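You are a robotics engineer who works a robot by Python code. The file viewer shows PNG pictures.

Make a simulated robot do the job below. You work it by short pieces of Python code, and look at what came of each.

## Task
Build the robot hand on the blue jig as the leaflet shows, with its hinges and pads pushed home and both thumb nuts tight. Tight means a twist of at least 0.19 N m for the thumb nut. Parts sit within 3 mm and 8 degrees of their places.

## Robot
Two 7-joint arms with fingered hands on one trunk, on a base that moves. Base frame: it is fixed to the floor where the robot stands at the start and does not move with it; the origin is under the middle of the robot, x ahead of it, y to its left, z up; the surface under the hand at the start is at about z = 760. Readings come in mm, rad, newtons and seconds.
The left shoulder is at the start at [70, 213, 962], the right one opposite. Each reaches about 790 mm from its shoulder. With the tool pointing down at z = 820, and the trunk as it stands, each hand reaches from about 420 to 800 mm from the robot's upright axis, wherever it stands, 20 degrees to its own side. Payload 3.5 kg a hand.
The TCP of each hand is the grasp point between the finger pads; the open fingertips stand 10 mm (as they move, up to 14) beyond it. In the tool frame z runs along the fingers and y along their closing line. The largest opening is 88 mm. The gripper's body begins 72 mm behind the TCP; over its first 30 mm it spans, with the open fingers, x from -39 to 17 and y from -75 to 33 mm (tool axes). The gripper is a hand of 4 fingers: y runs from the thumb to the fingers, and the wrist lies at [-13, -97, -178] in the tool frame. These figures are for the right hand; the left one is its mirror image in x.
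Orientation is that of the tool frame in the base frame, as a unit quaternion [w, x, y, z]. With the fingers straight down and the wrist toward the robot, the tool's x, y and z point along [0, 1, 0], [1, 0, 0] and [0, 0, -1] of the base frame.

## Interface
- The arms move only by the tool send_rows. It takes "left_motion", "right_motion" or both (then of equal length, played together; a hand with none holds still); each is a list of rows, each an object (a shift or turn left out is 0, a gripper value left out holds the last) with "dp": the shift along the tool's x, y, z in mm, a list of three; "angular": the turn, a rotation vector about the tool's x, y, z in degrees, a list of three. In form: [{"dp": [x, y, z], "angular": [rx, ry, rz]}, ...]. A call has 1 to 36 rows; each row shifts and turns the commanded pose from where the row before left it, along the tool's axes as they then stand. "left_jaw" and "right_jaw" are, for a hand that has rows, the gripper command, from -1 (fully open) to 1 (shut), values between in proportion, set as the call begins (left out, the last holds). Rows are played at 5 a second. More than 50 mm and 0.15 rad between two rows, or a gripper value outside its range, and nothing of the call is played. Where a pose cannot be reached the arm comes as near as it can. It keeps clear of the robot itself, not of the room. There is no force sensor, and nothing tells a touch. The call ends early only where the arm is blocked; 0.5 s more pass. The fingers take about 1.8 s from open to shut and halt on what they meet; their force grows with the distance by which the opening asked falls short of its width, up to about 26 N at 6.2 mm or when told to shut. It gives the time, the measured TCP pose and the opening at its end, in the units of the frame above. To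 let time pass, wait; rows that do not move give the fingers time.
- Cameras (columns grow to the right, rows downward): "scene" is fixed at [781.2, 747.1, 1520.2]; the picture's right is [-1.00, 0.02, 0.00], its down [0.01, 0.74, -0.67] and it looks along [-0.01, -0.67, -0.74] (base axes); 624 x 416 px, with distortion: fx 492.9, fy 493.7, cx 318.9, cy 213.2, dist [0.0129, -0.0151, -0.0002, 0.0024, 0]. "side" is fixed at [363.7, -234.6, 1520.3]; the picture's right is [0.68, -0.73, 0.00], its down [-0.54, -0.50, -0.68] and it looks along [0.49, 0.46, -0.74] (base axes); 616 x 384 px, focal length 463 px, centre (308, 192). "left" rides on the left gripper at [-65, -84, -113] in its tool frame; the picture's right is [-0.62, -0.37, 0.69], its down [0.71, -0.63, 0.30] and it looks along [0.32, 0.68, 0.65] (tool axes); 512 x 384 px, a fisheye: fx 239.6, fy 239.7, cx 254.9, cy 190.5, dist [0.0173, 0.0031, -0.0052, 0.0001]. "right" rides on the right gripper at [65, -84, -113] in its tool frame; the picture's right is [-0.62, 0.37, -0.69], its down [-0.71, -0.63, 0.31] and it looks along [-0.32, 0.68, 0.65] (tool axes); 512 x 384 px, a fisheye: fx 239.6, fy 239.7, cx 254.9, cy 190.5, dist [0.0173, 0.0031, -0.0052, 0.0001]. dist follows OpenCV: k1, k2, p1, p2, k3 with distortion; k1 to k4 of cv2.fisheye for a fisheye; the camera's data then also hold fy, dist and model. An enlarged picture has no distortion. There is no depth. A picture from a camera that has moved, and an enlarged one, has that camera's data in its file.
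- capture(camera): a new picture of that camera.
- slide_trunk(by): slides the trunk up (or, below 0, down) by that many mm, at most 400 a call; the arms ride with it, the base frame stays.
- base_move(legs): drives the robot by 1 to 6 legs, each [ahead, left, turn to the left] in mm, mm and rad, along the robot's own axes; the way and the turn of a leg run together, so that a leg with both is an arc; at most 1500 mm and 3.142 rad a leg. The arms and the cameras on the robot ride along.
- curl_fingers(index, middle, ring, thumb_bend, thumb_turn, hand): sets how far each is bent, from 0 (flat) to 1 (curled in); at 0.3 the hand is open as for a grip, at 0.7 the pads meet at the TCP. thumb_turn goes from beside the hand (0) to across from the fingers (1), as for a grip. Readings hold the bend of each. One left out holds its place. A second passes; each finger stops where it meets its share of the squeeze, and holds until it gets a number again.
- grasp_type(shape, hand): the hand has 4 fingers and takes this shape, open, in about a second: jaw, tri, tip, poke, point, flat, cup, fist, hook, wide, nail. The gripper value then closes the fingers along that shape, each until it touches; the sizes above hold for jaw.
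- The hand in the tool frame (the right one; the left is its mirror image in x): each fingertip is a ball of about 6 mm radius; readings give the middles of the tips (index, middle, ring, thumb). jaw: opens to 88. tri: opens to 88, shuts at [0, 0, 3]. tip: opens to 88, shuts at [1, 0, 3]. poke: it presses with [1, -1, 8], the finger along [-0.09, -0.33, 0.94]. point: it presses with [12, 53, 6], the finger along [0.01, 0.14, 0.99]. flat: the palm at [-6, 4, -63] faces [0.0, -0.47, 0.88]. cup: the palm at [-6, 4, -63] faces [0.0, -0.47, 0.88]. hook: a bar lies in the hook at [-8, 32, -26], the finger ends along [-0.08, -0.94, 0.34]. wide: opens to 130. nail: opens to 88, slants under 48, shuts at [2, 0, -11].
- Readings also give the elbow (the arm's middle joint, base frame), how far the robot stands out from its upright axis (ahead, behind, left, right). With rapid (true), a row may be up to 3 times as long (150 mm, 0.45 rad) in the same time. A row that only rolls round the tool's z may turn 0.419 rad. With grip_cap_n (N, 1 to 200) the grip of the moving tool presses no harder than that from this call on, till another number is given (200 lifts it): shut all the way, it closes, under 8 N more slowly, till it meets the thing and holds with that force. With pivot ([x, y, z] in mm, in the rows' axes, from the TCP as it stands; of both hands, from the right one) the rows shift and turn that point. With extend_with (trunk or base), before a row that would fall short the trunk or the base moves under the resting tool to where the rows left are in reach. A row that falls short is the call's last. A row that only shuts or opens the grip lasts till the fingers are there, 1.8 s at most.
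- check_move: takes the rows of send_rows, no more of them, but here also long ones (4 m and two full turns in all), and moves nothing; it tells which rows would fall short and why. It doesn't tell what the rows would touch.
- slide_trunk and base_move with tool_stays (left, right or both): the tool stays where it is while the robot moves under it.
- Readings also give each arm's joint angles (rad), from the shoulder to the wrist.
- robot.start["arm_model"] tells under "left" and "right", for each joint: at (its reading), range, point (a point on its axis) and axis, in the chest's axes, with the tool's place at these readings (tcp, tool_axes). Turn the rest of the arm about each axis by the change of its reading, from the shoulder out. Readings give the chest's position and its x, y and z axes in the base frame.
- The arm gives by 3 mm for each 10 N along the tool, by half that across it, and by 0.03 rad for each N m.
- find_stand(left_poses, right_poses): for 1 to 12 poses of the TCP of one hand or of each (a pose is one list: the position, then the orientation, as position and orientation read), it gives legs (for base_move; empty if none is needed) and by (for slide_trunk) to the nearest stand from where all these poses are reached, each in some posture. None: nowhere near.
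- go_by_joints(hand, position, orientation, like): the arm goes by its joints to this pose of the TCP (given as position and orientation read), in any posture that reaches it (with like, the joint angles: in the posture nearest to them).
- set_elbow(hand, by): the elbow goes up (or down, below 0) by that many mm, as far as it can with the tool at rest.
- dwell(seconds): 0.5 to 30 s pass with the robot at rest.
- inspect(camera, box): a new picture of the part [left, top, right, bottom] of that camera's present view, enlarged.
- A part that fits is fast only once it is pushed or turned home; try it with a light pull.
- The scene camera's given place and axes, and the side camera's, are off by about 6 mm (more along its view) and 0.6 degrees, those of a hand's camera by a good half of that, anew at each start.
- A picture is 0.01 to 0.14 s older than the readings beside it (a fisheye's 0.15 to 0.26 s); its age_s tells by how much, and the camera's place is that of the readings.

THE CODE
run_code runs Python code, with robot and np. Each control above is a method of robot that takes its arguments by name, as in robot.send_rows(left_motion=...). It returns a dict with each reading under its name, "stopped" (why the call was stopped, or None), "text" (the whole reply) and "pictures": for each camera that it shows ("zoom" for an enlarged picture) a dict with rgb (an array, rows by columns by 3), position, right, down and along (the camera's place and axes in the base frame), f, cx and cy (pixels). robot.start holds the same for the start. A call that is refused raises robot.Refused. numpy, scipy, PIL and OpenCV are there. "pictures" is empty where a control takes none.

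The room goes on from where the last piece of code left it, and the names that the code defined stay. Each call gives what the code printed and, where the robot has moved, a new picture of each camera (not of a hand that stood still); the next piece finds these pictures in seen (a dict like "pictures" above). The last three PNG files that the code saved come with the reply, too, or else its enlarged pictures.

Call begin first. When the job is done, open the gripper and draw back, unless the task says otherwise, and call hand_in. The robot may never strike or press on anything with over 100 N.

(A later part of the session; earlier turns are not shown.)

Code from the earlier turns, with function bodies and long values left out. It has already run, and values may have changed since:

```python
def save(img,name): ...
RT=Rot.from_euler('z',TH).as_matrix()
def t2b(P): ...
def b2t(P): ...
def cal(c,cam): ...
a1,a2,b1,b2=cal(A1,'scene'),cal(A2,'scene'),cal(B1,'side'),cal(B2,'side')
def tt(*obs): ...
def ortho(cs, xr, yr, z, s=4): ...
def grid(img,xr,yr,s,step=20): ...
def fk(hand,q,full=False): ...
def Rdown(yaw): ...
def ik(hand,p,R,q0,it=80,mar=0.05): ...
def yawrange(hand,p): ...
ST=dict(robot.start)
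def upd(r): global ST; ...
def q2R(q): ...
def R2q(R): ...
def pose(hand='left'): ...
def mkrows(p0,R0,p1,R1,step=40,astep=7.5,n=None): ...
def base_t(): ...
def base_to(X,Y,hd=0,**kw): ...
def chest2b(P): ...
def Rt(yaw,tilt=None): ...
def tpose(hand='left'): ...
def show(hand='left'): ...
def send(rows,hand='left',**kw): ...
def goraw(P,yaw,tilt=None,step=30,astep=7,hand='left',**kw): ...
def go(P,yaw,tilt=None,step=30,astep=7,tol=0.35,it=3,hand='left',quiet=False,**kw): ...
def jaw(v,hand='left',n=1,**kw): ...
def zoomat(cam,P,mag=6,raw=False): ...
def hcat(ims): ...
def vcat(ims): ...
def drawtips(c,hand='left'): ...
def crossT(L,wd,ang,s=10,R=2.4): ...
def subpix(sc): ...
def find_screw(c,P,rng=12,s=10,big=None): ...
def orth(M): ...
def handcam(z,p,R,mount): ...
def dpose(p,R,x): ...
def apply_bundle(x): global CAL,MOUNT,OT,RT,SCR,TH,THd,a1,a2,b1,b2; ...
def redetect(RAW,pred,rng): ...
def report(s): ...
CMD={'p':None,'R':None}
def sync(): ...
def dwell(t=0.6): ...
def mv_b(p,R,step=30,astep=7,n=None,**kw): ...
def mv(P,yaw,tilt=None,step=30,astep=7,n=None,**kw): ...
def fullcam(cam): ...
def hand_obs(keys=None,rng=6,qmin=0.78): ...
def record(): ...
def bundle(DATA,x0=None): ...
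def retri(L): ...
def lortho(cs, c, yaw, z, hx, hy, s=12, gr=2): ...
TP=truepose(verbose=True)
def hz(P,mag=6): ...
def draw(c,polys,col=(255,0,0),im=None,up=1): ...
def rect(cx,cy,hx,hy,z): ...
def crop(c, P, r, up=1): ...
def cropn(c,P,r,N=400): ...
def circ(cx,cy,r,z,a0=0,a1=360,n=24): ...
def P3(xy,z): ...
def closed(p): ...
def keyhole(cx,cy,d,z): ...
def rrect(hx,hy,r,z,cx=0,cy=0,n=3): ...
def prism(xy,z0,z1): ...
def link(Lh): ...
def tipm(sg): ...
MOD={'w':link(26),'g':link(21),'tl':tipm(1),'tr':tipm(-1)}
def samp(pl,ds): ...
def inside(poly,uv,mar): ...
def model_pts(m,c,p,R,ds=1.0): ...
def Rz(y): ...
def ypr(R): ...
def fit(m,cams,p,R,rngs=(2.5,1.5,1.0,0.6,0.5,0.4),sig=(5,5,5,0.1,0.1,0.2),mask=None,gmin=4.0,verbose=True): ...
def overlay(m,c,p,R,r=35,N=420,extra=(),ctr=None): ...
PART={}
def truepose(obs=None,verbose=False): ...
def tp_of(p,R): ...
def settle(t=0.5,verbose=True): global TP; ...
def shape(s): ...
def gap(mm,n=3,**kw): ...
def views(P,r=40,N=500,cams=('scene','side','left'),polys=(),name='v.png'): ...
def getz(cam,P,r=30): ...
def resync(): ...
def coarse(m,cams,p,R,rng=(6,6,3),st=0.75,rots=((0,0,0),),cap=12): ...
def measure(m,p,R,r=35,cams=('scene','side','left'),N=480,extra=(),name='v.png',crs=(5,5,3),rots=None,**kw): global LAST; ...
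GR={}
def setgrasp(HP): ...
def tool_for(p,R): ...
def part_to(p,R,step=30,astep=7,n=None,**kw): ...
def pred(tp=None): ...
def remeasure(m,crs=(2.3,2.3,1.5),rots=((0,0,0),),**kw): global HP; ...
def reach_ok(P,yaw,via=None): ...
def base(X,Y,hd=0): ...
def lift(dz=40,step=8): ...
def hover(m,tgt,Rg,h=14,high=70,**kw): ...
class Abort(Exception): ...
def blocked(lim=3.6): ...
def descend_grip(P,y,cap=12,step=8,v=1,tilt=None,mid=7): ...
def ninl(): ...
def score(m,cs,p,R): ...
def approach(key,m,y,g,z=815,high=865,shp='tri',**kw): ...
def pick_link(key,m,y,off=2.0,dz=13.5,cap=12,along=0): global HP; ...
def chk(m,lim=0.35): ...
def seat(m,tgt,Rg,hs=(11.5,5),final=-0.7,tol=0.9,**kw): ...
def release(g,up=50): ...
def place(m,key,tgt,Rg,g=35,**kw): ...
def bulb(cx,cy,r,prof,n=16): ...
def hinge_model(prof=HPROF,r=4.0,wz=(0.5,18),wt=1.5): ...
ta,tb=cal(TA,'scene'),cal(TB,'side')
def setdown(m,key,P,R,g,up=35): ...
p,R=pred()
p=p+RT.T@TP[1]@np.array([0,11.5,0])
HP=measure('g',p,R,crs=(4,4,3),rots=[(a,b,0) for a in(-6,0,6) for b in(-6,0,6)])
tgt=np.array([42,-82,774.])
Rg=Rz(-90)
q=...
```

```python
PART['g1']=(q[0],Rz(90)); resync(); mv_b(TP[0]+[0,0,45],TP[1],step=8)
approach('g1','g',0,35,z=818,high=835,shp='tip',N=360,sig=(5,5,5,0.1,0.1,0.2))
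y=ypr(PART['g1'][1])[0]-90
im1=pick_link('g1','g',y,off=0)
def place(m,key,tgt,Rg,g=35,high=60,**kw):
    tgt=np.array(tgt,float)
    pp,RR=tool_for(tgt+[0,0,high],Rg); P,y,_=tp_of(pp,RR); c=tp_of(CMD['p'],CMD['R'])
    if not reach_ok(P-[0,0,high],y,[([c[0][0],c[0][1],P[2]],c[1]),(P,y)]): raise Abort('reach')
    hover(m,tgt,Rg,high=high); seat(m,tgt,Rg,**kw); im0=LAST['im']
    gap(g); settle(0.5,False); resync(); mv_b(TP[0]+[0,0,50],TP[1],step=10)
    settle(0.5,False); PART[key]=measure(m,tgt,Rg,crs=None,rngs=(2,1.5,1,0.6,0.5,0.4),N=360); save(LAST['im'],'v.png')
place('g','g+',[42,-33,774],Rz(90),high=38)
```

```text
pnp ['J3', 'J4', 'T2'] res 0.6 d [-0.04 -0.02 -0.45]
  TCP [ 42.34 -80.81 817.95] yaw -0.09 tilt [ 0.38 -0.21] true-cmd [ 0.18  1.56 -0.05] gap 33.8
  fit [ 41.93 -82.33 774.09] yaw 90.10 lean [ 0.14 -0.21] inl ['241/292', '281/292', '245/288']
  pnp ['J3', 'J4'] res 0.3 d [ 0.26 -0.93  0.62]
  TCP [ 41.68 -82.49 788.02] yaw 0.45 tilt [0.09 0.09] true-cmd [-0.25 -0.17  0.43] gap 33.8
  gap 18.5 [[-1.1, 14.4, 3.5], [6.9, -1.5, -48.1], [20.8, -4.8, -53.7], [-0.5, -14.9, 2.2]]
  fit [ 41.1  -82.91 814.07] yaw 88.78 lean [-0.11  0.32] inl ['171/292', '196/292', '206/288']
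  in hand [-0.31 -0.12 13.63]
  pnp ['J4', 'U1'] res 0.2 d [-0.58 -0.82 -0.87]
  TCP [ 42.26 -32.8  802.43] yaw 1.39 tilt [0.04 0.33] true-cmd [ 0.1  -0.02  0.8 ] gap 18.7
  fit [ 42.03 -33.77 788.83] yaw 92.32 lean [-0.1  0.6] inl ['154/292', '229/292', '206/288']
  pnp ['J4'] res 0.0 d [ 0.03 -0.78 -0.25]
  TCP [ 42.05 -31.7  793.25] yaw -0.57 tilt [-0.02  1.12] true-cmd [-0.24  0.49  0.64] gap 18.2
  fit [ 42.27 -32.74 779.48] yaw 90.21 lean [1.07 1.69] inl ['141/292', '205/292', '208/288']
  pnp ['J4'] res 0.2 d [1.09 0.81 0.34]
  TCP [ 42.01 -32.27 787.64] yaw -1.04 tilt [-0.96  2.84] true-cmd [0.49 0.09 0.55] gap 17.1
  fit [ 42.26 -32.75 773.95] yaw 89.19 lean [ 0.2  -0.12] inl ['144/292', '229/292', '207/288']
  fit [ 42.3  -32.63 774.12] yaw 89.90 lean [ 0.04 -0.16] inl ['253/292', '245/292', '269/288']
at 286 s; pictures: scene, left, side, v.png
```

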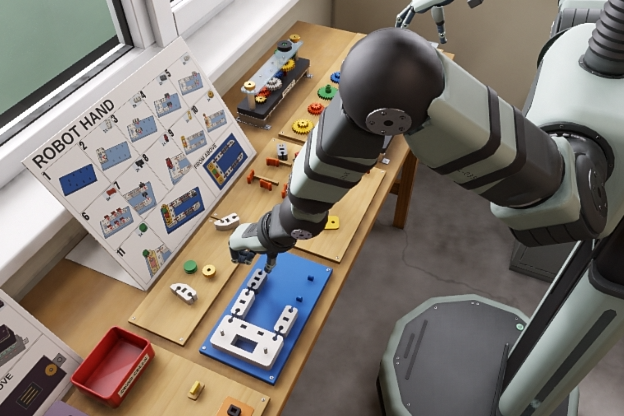

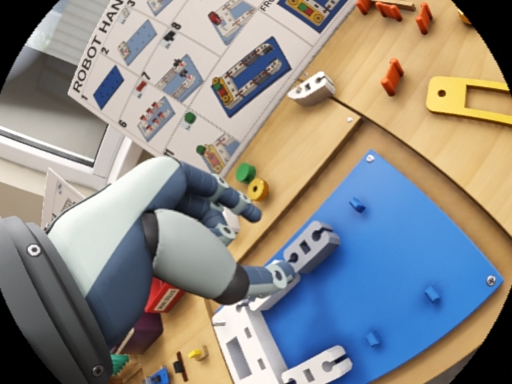

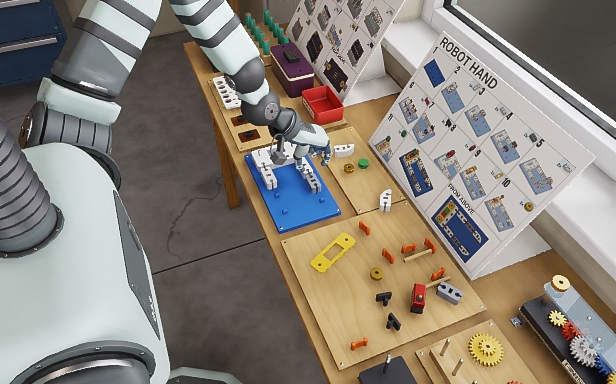

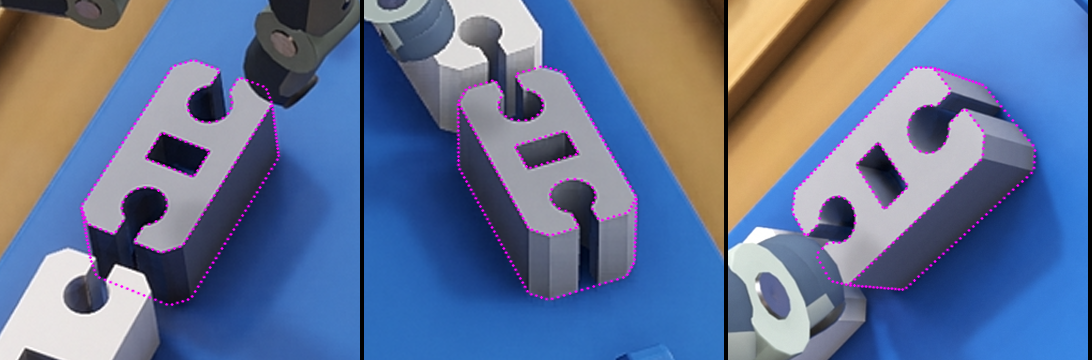

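```python
def servo_model(H=36,fz=(18,20.5),fl=27,sx=10,sh=43.6,bz=38.5):
    body=prism(rrect(20,10,1.0,0)[:,:2],0,H-0.5); fl_=prism(rect(0,0,fl,9.3,0)[:4,:2],*fz)
    return dict(hulls=[body,fl_,np.r_[circ(sx,0,2.5,H,0,360,16),circ(sx,0,2.5,sh-0.6,0,360,16),circ(sx,0,1.9,sh,0,360,16)]],edges=[rect(0,0,19.4,9.4,H),circ(sx,0,6,bz)])
MOD['servo']=servo_model()
for n,o in {'c1':((a1,(596,170)),(b1,(839,502))),'c2':((a1,(569,141)),(b1,(906,511))),'c3':((a1,(685,134)),(b1,(830,618))),'flange':((a1,(702,157)),(b1,(819,668)))}.items(): print(n,*tt(*o))
p,R=coarse(MOD['servo'],[ta,tb],np.array([103,-367,771.]),Rz(-127),(5,5,0),0.75,[(0,0,a) for a in range(-8,9,4)])
PART['servo']=fit(MOD['servo'],[ta,tb],p,R,rngs=(2,1.2,0.8,0.6,0.5),sig=(5,5,0.05,0.002,0.002,0.2))
save(hcat([overlay(MOD['servo'],c,*PART['servo'],r=38,N=600,ctr=PART['servo'][0]+[0,0,22]) for c in (ta,tb)]),'v.png')
```

```text
c1 [ 105.82 -346.12  805.26] [0.13, 0.13]
c2 [ 122.01 -356.4   805.64] [0.33, 0.33]
c3 [  83.92 -377.98  805.2 ] [0.12, 0.12]
flange [  79.57 -384.32  790.23] [0.34, 0.34]
  fit [ 102.45 -367.32  770.9 ] yaw -124.95 lean [-0.09  0.08] inl ['140/369', '190/354']
at 286 s; pictures: v.png
```

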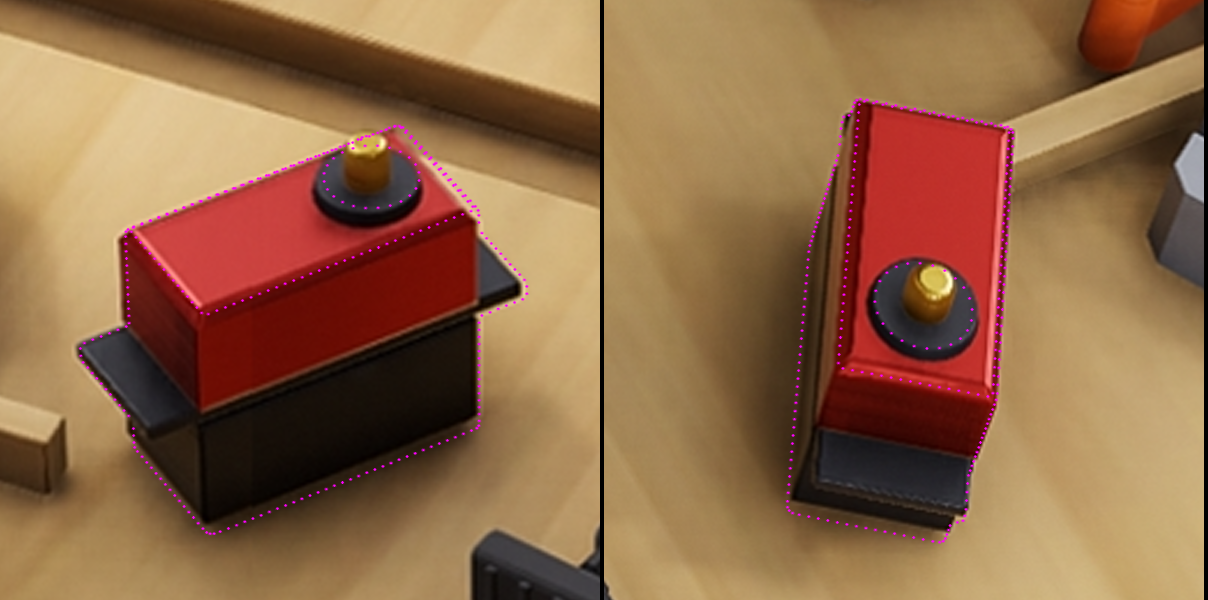

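```python
resync(); c=b2t(CMD['p']); mv([c[0],c[1],880],0); mv([60,-130,890],0)
base(-440,-440); show(); show('right'); print(ST['left_elbow'],ST['left_joint angles'])
p,R=PART['g2']; y=ypr(R)[0]+90
if reach_ok([p[0],p[1],784],y,[([p[0],p[1],865],y)]):
    approach('g2','g',y,34,z=820,shp='tip',N=400)
```

```text
base [-442.7 -436.4   -0.4]
TCP [  51.65 -251.16  887.4 ] yaw -0.09 tilt [-0.19 -0.12] gap 34.5 t 291.0
TCP [ -63.62 -771.36  972.2 ] yaw 9.45 tilt [0.36 0.28] gap 87.7 t 291.0
[616.8, 200.3, 1321.3] [2.555, 0.185, 0.206, 2.185, 0.264, 0.265, -0.035]
  pnp ['U4'] res 0.1 d [ 0.37  0.16 -0.39]
  TCP [ 167.87 -375.28  820.01] yaw 31.49 tilt [0.   0.45] true-cmd [ 3.03 -0.38  0.01] gap 34.1
  fit [ 164.77 -374.89  771.08] yaw -58.26 lean [ 0.05 -0.18] inl ['235/292', '205/292', '238/288']
at 296 s; pictures: scene, right, left, side, v.png
```

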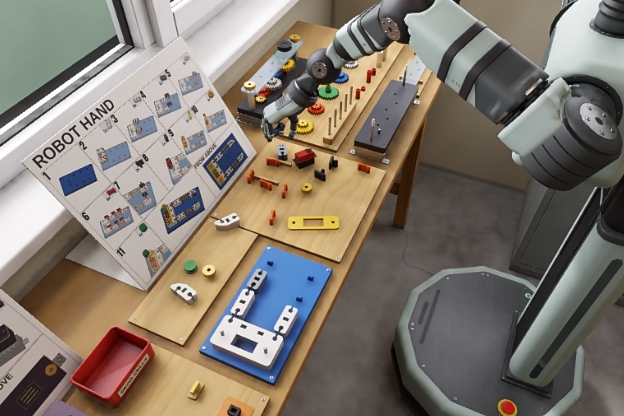

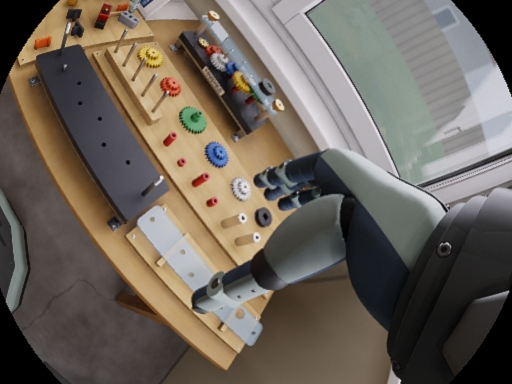

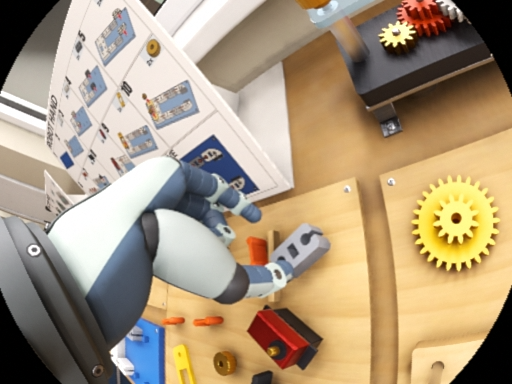

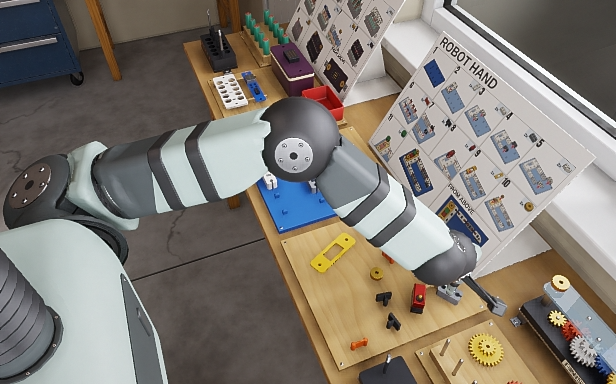

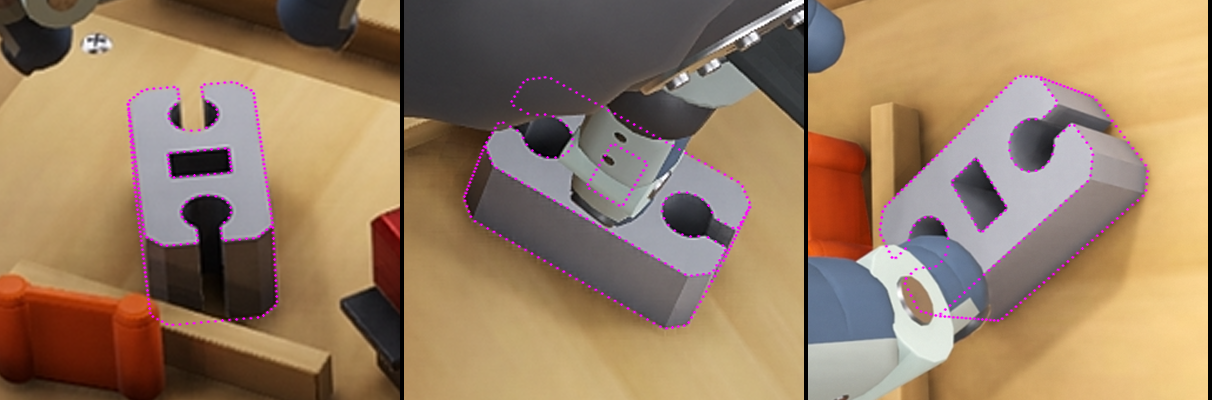

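```python
y=ypr(PART['g2'][1])[0]+90
im1=pick_link('g2','g',y,off=0)
# the link is symmetric: target yaw -90 keeps the tool at yaw 0
place('g','g-',[-42,-33,774],Rz(-90),high=60)
```

```text
pnp ['U4'] res 0.1 d [ 0.08 -0.87 -0.23]
  TCP [ 164.57 -374.28  784.37] yaw 31.94 tilt [ 0.06 -0.07] true-cmd [-0.2   0.6  -0.21] gap 34.1
  gap 16.0 [[-0.9, 13.3, 2.3], [7.3, -1.6, -48.3], [21.5, -5.8, -53.9], [0.4, -15.9, 1.8]]
  fit [ 163.21 -376.88  812.46] yaw -59.39 lean [ 0.81 -0.06] inl ['205/292', '99/292', '168/288']
  in hand [-0.81 -2.23 12.3 ]
  pnp ['J2', 'J3', 'T2', 'U2'] res 0.2 d [-0.17 -0.03  0.58]
  TCP [-37.73 -31.49 799.08] yaw 1.08 tilt [-0.88 -0.6 ] true-cmd [ 2.21  0.54 -1.24] gap 16.4
  fit [-39.2  -32.15 786.29] yaw -89.68 lean [0.8 0.9] inl ['155/292', '234/292', '212/288']
  pnp ['J2', 'J3', 'T2', 'U2'] res 0.6 d [ 0.17 -0.24 -0.37]
  TCP [-40.15 -32.63 798.53] yaw 0.57 tilt [-1.55  0.26] true-cmd [ 0.56 -0.08 -0.78] gap 15.9
  fit [-41.63 -33.29 785.7 ] yaw -89.99 lean [-0.09  0.13] inl ['158/292', '204/292', '210/288']
  pnp ['J3', 'U2'] res 0.4 d [-0.07 -0.26 -0.29]
  TCP [-40.8  -32.95 793.01] yaw 0.52 tilt [-1.49  0.23] true-cmd [-0.3  -0.59  1.18] gap 15.9
  fit [-42.26 -33.43 780.26] yaw -90.07 lean [-0.18 -0.56] inl ['160/292', '225/292', '213/288']
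  pnp ['J3', 'U2'] res 0.2 d [ 0.99  1.01 -0.31]
  TCP [-41.22 -31.81 786.69] yaw 0.88 tilt [-1.35 -0.22] true-cmd [-0.72  0.58  0.64] gap 15.5
  fit [-42.3  -32.81 774.01] yaw -89.64 lean [0.23 0.07] inl ['145/292', '241/292', '213/288']
  fit [-42.21 -32.78 774.05] yaw -88.80 lean [ 0.21 -0.19] inl ['260/292', '283/292', '273/288']
at 318 s; pictures: scene, left, side, v.png
```

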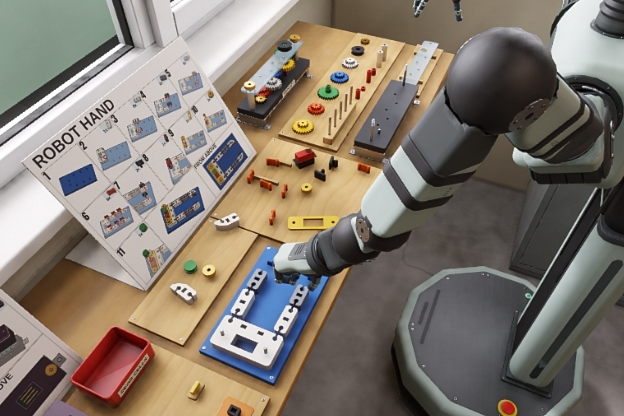

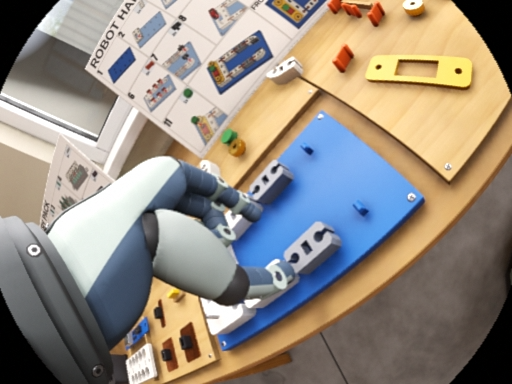

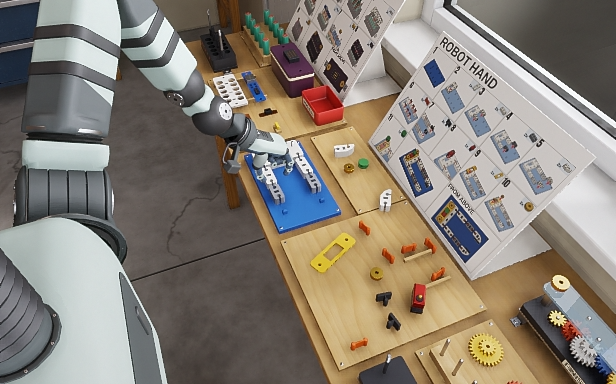

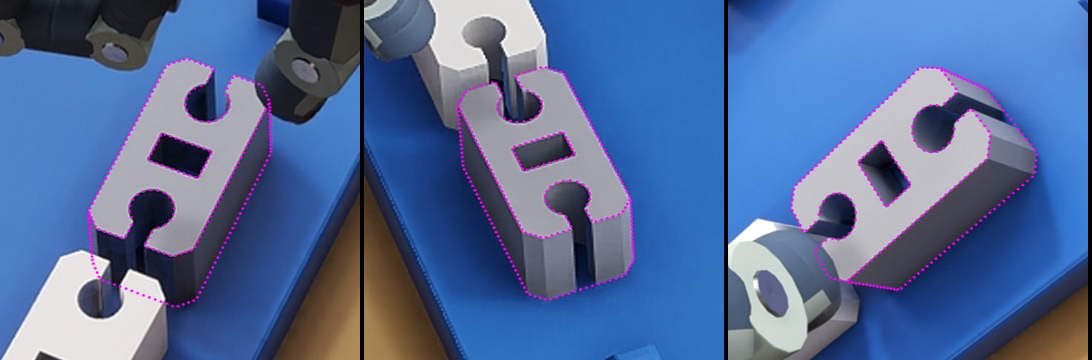

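```python
resync(); c=b2t(CMD['p']); mv([c[0],c[1],880],0); mv([40,-160,890],0)
base(-432,-235); show(); show('right')
p,R=PART['tl']; y=ypr(R)[0]+90
if reach_ok([p[0],p[1],784],y,[([p[0],p[1],865],y)]):
    approach('tl','tl',y,34,z=820,shp='tip',N=400); im0=LAST['im']
    y=ypr(PART['tl'][1])[0]+90
    im1=pick_link('tl','tl',y,off=0,along=-3); save(vcat([im0,im1]),'v.png')
```

```text
base [-429.9 -235.9   -0.2]
TCP [ 52.94  40.92 888.7 ] yaw -0.25 tilt [-0.03 -0.16] gap 36.0 t 323.7
TCP [ -54.37 -570.32  973.4 ] yaw 9.45 tilt [0.11 0.23] gap 87.7 t 323.7
  pnp [] res None d [-0.09 -0.5  -0.32]
  TCP [149.75  38.42 819.08] yaw 75.87 tilt [ 0.07 -0.03] true-cmd [-0.54 -1.61 -0.92] gap 35.1
  fit [150.29  39.98 770.96] yaw -13.93 lean [ 0.07 -0.17] inl ['231/307', '229/309', '185/295']
  pnp [] res None d [-0.24 -0.34  0.27]
  TCP [148.76  39.95 784.97] yaw 76.12 tilt [-0.04  0.24] true-cmd [ 1.39 -0.75  0.51] gap 35.1
  gap 16.0 [[-2.4, 11.5, 3.3], [7.8, -1.9, -47.7], [21.3, -5.1, -53.8], [0.6, -17.5, 1.9]]
  fit [150.97  37.24 809.78] yaw -14.90 lean [-1.04  1.03] inl ['130/307', '194/309', '207/295']
  in hand [-3.54 -1.45 13.85]
at 336 s; pictures: scene, right, left, side, v.png
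```

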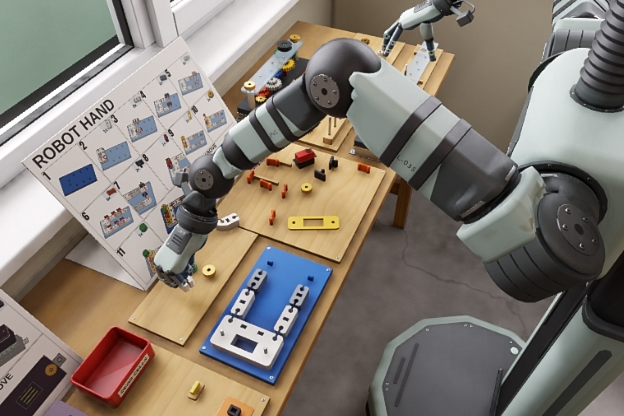

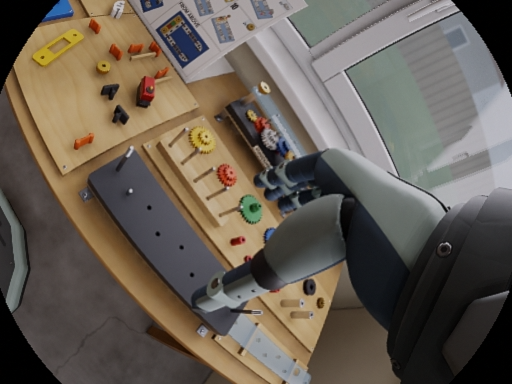

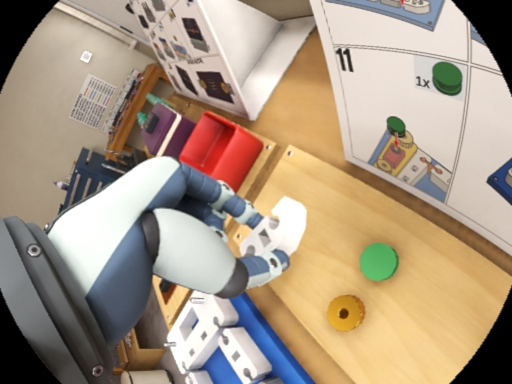

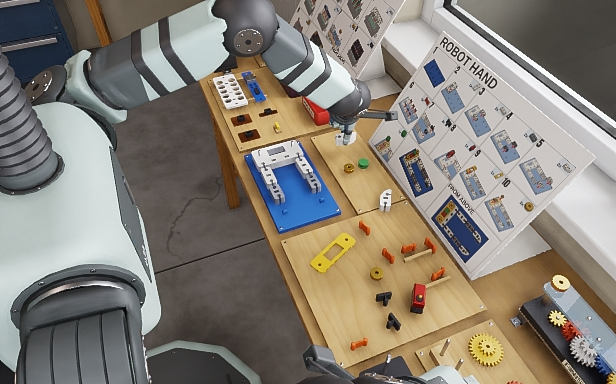

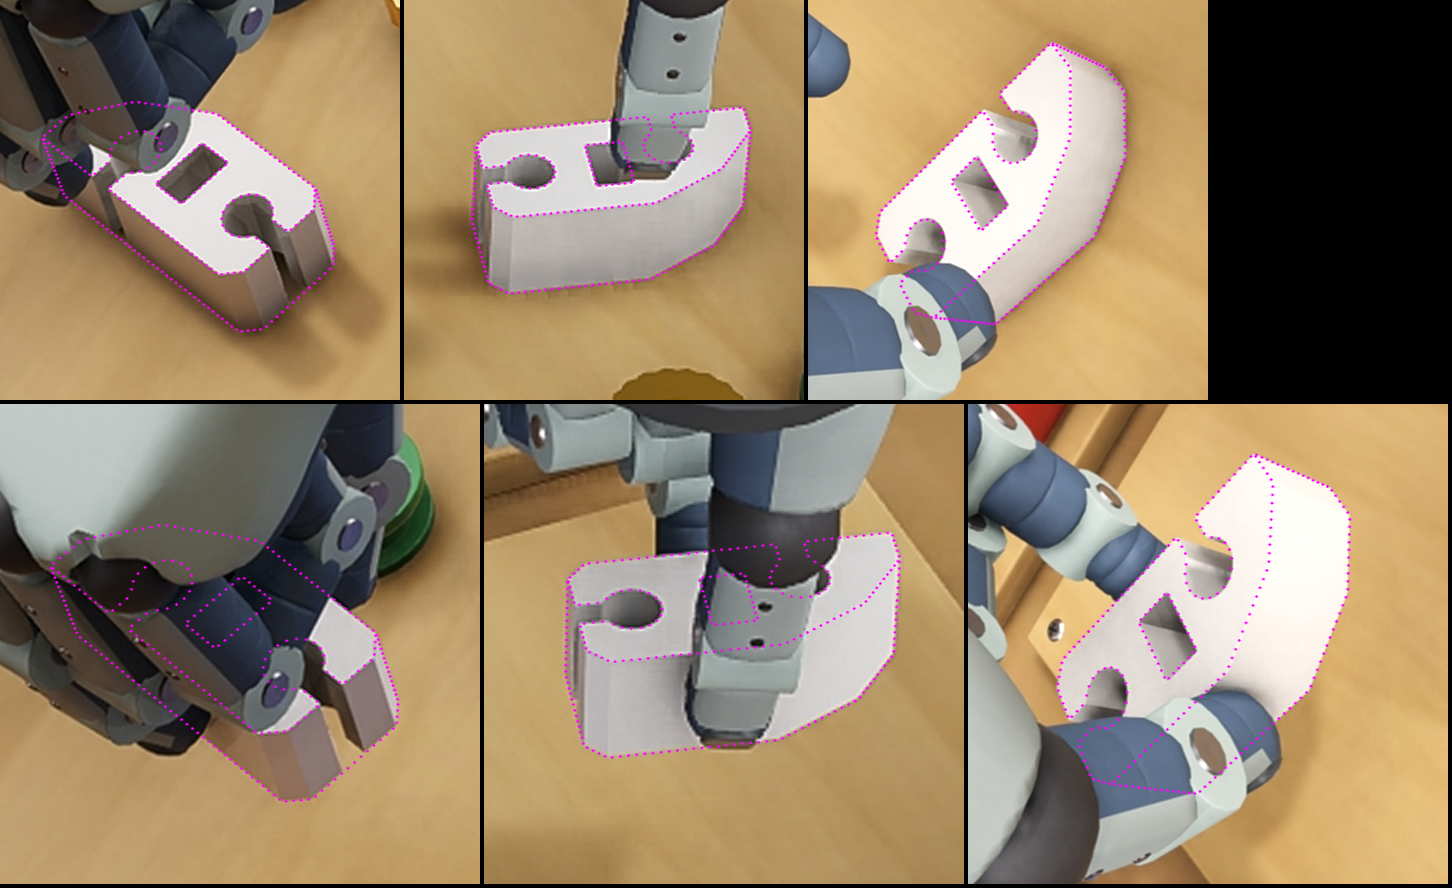

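```python
place('tl','t-',[-42,-82,774],Rz(-90),high=60)
```

```text
left hand would fall short: row 8 (row 8: joint 4 at its end (1 is at the shoulder); short by 9.0 mm and 0.052 rad; another posture of the arm reaches the last pose; with extend_with the robot looks for a place from which the rows are in reach)
Traceback (most recent call last):
  File "code49", line 2, in <module>
    place('tl','t-',[-42,-82,774],Rz(-90),high=60)
    ~~~~~^^^^^^^^^^^^^^^^^^^^^^^^^^^^^^^^^^^^^^^^^
  File "code44", line 9, in place
    if not reach_ok(P-[0,0,high],y,[([c[0][0],c[0][1],P[2]],c[1]),(P,y)]): raise Abort('reach')
                                                                           ^^^^^^^^^^^^^^^^^^^^
Abort: reach
at 336 s; pictures: scene, side
```

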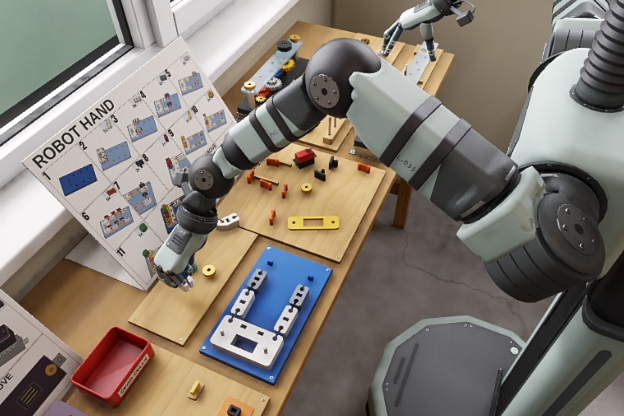

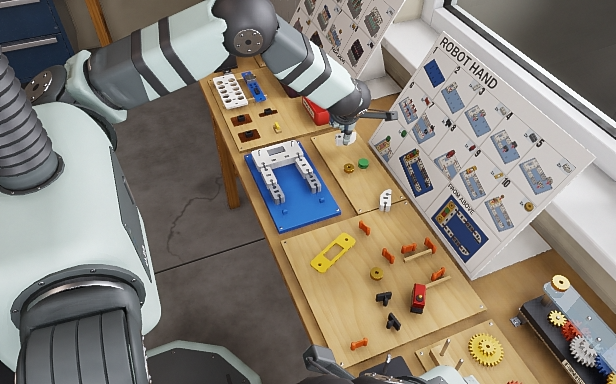

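```python
c=b2t(CMD['p']); mv([c[0],c[1],860],76,step=15); mv([80,40,870],20)
base(-428,-380); settle(); resync()
place('tl','t-',[-42,-82,774],Rz(-90),high=60)
```

```text
base [-429.2 -377.5   -0.4]
  pnp ['J1', 'J4', 'T2'] res 0.2 d [-0.78  0.26 -0.67]
  TCP [ 80.09 -99.55 868.73] yaw 20.17 tilt [ 0.15 -0.01] true-cmd [-0.73  0.39 -0.67] gap 16.1
  pnp ['T2', 'U2'] res 0.4 d [-0.03 -0.45  0.16]
  TCP [-40.03 -77.56 802.76] yaw 0.55 tilt [-0.98  0.99] true-cmd [0.82 1.17 0.81] gap 16.1
  fit [-41.52 -81.39 789.19] yaw -88.88 lean [0.21 0.1 ] inl ['169/287', '252/295', '220/295']
  pnp ['U2'] res 0.0 d [-0.29  0.2  -0.09]
  TCP [-41.65 -78.52 792.41] yaw -0.38 tilt [-1.4   1.29] true-cmd [-1.16 -0.3  -0.17] gap 15.8
  fit [-42.13 -81.96 778.8 ] yaw -91.19 lean [-1.19  0.69] inl ['163/287', '260/295', '158/295']
  pnp ['U2'] res 0.0 d [-0.01  0.07  0.24]
  TCP [-41.09 -79.51 787.44] yaw 0.39 tilt [-0.2   1.79] true-cmd [ 0.21 -0.81  0.51] gap 15.8
  fit [-42.19 -82.25 774.21] yaw -90.71 lean [ 0.13 -0.06] inl ['164/287', '198/295', '226/295']
  fit [-41.93 -82.29 774.01] yaw -89.99 lean [ 0.04 -0.28] inl ['270/287', '290/295', '280/295']
at 354 s; pictures: scene, right, left, side, v.png
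```

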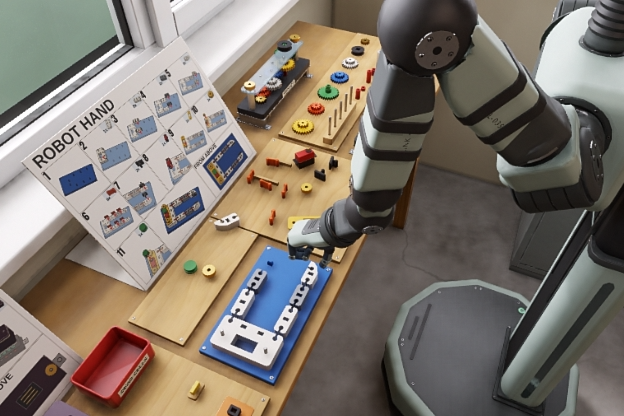

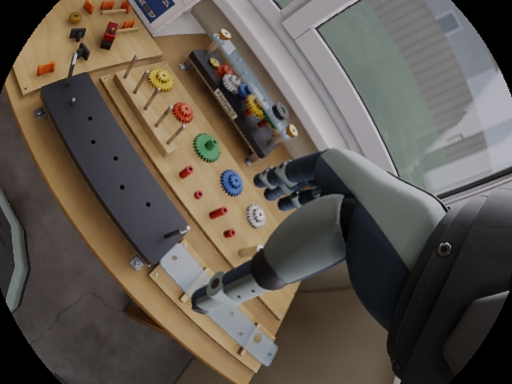

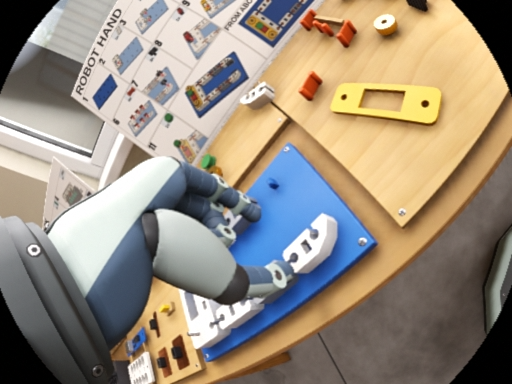

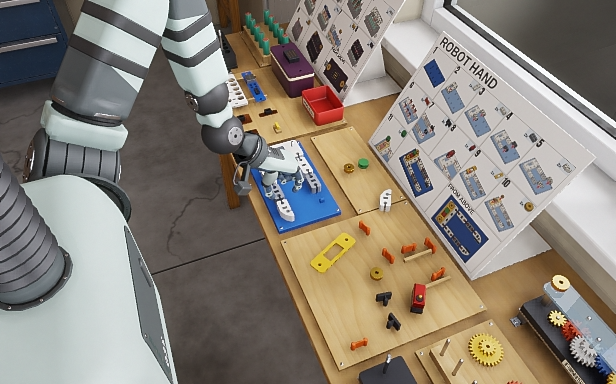

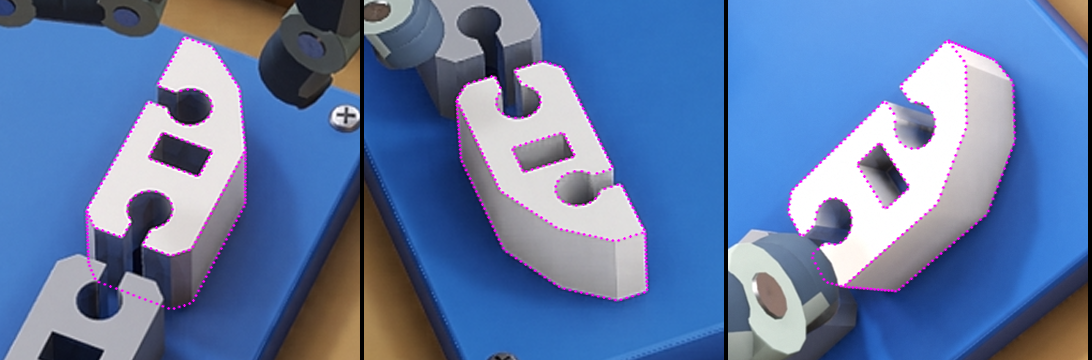

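```python
resync(); p,R=PART['tr']; y=ypr(R)[0]-90
approach('tr','tr',y,34,z=820,shp='tip',N=400); im0=LAST['im']
y=ypr(PART['tr'][1])[0]-90
im1=pick_link('tr','tr',y,off=0,along=-3)
print(reach_ok([140,-80,785],-112,[([140,-80,825],-112)]))
def setdown(m,key,P,R,g,up=35):
    P=np.array(P,float); p,_=pred((CMD['p'],CMD['R']))
    part_to([P[0],P[1],max(p[2],812)],R,step=20,astep=6); part_to(P+[0,0,6],R,step=8); remeasure(m); chk(m)
    part_to(P+[0,0,-0.8],R,step=3); remeasure(m)
    if HP[0][2]>P[2]+1.2: part_to(P+[0,0,-1.0],R,step=3); remeasure(m)
    gap(g); settle(0.5,False); q=measure(m,*HP,crs=(3,3,0))
    if max(score(m,LAST['cs'],*q))<0.5: raise Abort('moved on release')
    resync(); mv_b(TP[0]+[0,0,up],TP[1],step=8); settle(0.5,False); PART[key]=measure(m,*q,crs=(3,3,0),N=360)
setdown('tr','tr',[140,-80,771],Rz(-22),35)
```

```text
pnp ['J4'] res 0.1 d [-0.4   0.56  0.05]
  TCP [ 163.46 -134.55  819.25] yaw -30.89 tilt [0.26 0.01] true-cmd [-1.66  0.28 -0.75] gap 33.9
  fit [ 165.2  -135.11  770.94] yaw 58.74 lean [-0.04  0.1 ] inl ['216/299', '257/287', '254/298']
  pnp ['J4'] res 0.0 d [-0.55 -0.52 -0.2 ]
  TCP [ 164.   -137.62  784.  ] yaw -31.34 tilt [0.18 0.07] true-cmd [ 0.35  0.05 -0.45] gap 33.9
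  gap 15.4 [[-0.5, 11.7, 3.2], [7.4, -2.3, -48.8], [21.1, -5.8, -53.5], [-0.7, -17.9, 1.0]]
  fit [ 164.86 -134.39  811.44] yaw 58.33 lean [ 0.   -0.04] inl ['206/299', '209/287', '198/298']
  in hand [ 2.68 -2.1  12.62]
True
  pnp ['J4', 'T2'] res 0.7 d [-0.41  0.36  0.82]
  TCP [136.89 -81.46 788.12] yaw -111.63 tilt [-0.17 -0.05] true-cmd [ 0.18 -0.48 -1.49] gap 15.4
  fit [140.25 -80.23 775.91] yaw -21.88 lean [0.21 0.05] inl ['186/287', '174/303', '203/298']
  pnp ['J4', 'T2'] res 0.2 d [ 0.89 -0.17 -0.98]
  TCP [136.   -80.8  783.32] yaw -111.62 tilt [-0.07 -0.08] true-cmd [-0.59  0.44  0.93] gap 15.7
  fit [139.23 -80.26 771.04] yaw -24.43 lean [-0.13 -0.28] inl ['181/287', '176/303', '198/298']
  fit [139.18 -80.09 770.98] yaw -24.31 lean [-0.15 -0.07] inl ['219/287', '175/303', '224/298']
  fit [139.1  -80.09 770.96] yaw -24.43 lean [ 0.04 -0.04] inl ['276/287', '244/303', '240/298']
at 378 s; pictures: scene, left, side, v.png
```

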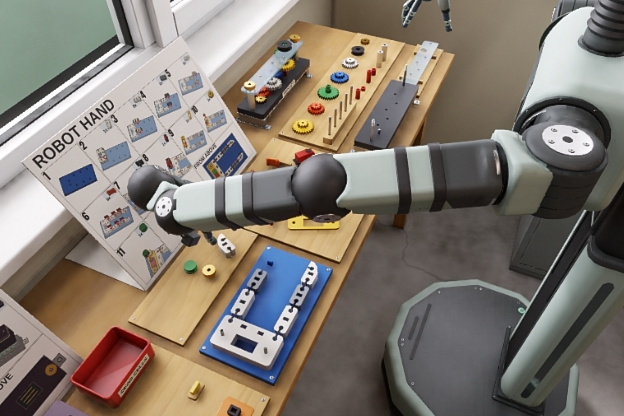

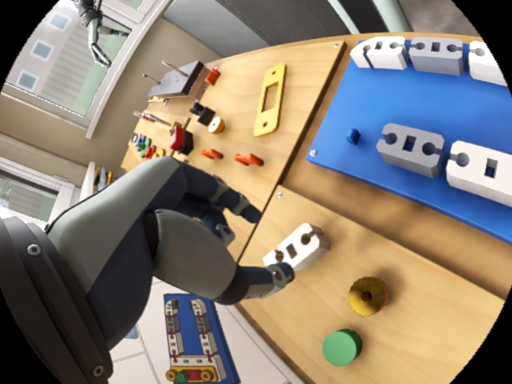

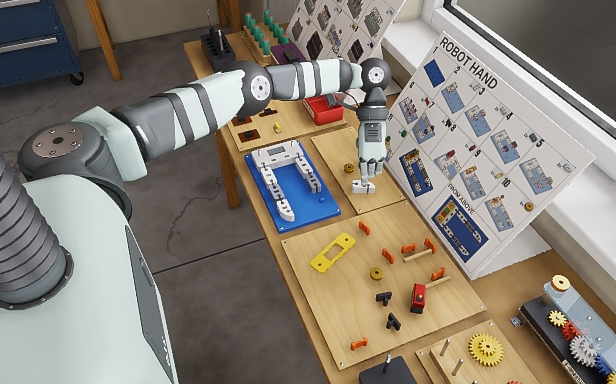

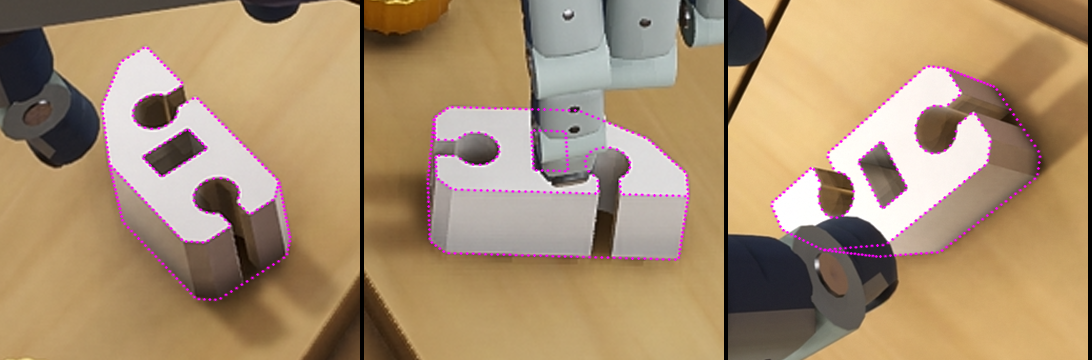

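```python
resync(); p,R=PART['tr']; y=ypr(R)[0]+90
mv([125,-80,850],-100,step=15); mv([125,-80,850],-20,astep=6)
if reach_ok([p[0],p[1],784],y,[([p[0],p[1],850],y)]):
    approach('tr','tr',y,34,z=820,high=850,shp='tip',N=400); im0=LAST['im']
    y=ypr(PART['tr'][1])[0]+90
    im1=pick_link('tr','tr',y,off=0,along=-3)
    place('tr','t+',[42,-82,774],Rz(-90),high=45)
```

```text
pnp ['J4', 'T2', 'U1'] res 0.5 d [ 0.53 -0.04 -0.59]
  TCP [137.56 -79.34 820.91] yaw 65.00 tilt [-0.43 -0.21] true-cmd [-1.54  0.74  0.91] gap 33.8
  fit [139.11 -79.99 771.09] yaw -24.30 lean [ 0.03 -0.1 ] inl ['242/287', '233/303', '250/289']
  pnp ['J4', 'T2'] res 0.1 d [-0.34 -0.76 -0.04]
  TCP [135.81 -78.6  783.76] yaw 65.52 tilt [ 0.36 -0.04] true-cmd [-0.57  0.15 -0.83] gap 33.8
  gap 19.7 [[-2.4, 14.1, 3.1], [8.1, -3.1, -45.2], [21.8, -6.4, -51.3], [0.3, -15.4, 2.3]]
  fit [139.26 -82.24 810.94] yaw -26.36 lean [1.7 1.4] inl ['127/287', '194/303', '222/289']
  in hand [-4.2  -1.08 12.5 ]
  pnp ['J3', 'J4'] res 0.1 d [0.21 0.75 0.1 ]
  TCP [ 42.72 -76.46 800.8 ] yaw 1.98 tilt [-1.72 -0.61] true-cmd [0.14 1.11 0.34] gap 18.3
  fit [ 42.86 -80.55 787.75] yaw -83.96 lean [-1.27 -0.78] inl ['168/307', '232/300', '224/289']
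  pnp ['J3', 'J4'] res 0.4 d [-1.07 -0.76  0.35]
  TCP [ 42.78 -77.79 799.35] yaw -4.14 tilt [-0.43 -1.27] true-cmd [ 0.19 -0.02 -0.14] gap 18.8
  fit [ 42.07 -81.68 786.49] yaw -91.58 lean [ 0.2  -0.19] inl ['169/307', '242/315', '221/289']
  pnp ['J3', 'J4'] res 0.3 d [-0.22  1.66  0.59]
  TCP [ 42.81 -78.39 790.99] yaw -2.90 tilt [-0.48 -1.58] true-cmd [ 0.26 -0.33 -0.87] gap 18.8
  fit [ 41.93 -81.98 778.19] yaw -92.29 lean [ 0.57 -0.05] inl ['156/307', '254/315', '216/289']
  pnp ['J3', 'J4'] res 0.1 d [-0.13 -0.64  0.48]
  TCP [ 42.79 -78.98 786.58] yaw -0.47 tilt [-0.84 -1.51] true-cmd [ 0.18 -0.61  0.47] gap 18.8
  fit [ 42.2  -82.38 773.98] yaw -90.50 lean [ 0.   -0.06] inl ['147/307', '254/315', '212/289']
  fit [ 42.14 -82.24 774.  ] yaw -90.80 lean [-0.04 -0.19] inl ['256/307', '296/315', '272/289']
at 407 s; pictures: scene, left, side, v.png
```

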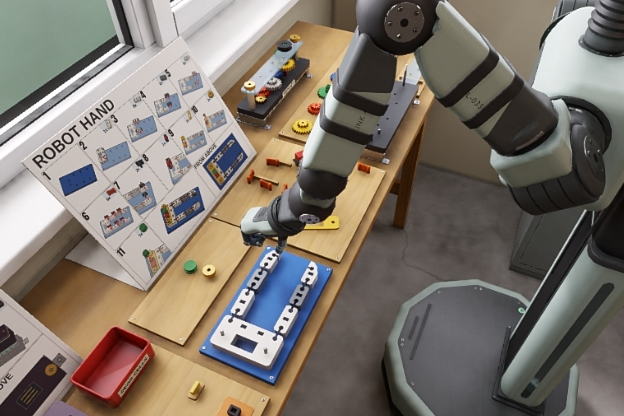

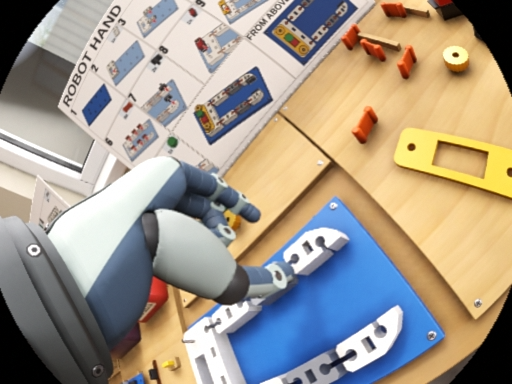

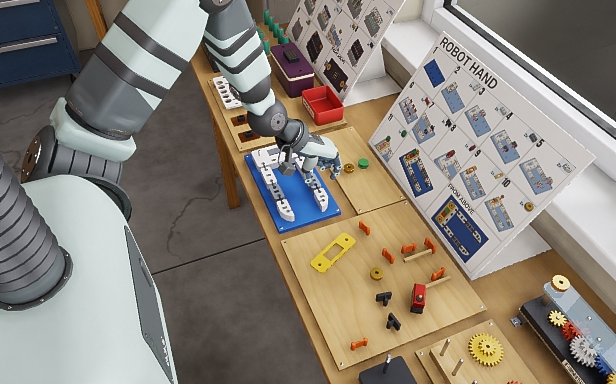

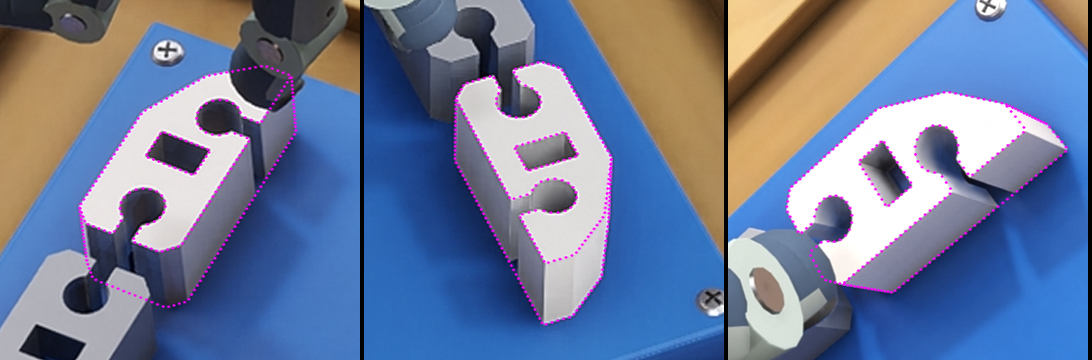

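```python
resync(); p,R=PART['h1']; y=ypr(R)[0]+90
approach('h1','h',y,18,z=815,high=850,shp='tip',N=600,r=20); print(ST['left_fingertips'])
```

```text
pnp ['J4', 'T3', 'U1'] res 0.8 d [0.57 0.72 0.34]
  TCP [  92.27 -187.49  816.24] yaw 14.28 tilt [-0.34 -0.  ] true-cmd [ 1.28 -3.    1.24] gap 16.8
  fit [  91.01 -184.47  771.08] yaw -76.64 lean [0.03 0.01] inl ['61/98', '54/99', '69/103']
[[-0.4, 14.7, 2.6], [7.3, -2.9, -39.4], [20.8, -6.1, -45.9], [-0.2, -15.6, 3.3]]
at 413 s; pictures: scene, left, side, v.png
```

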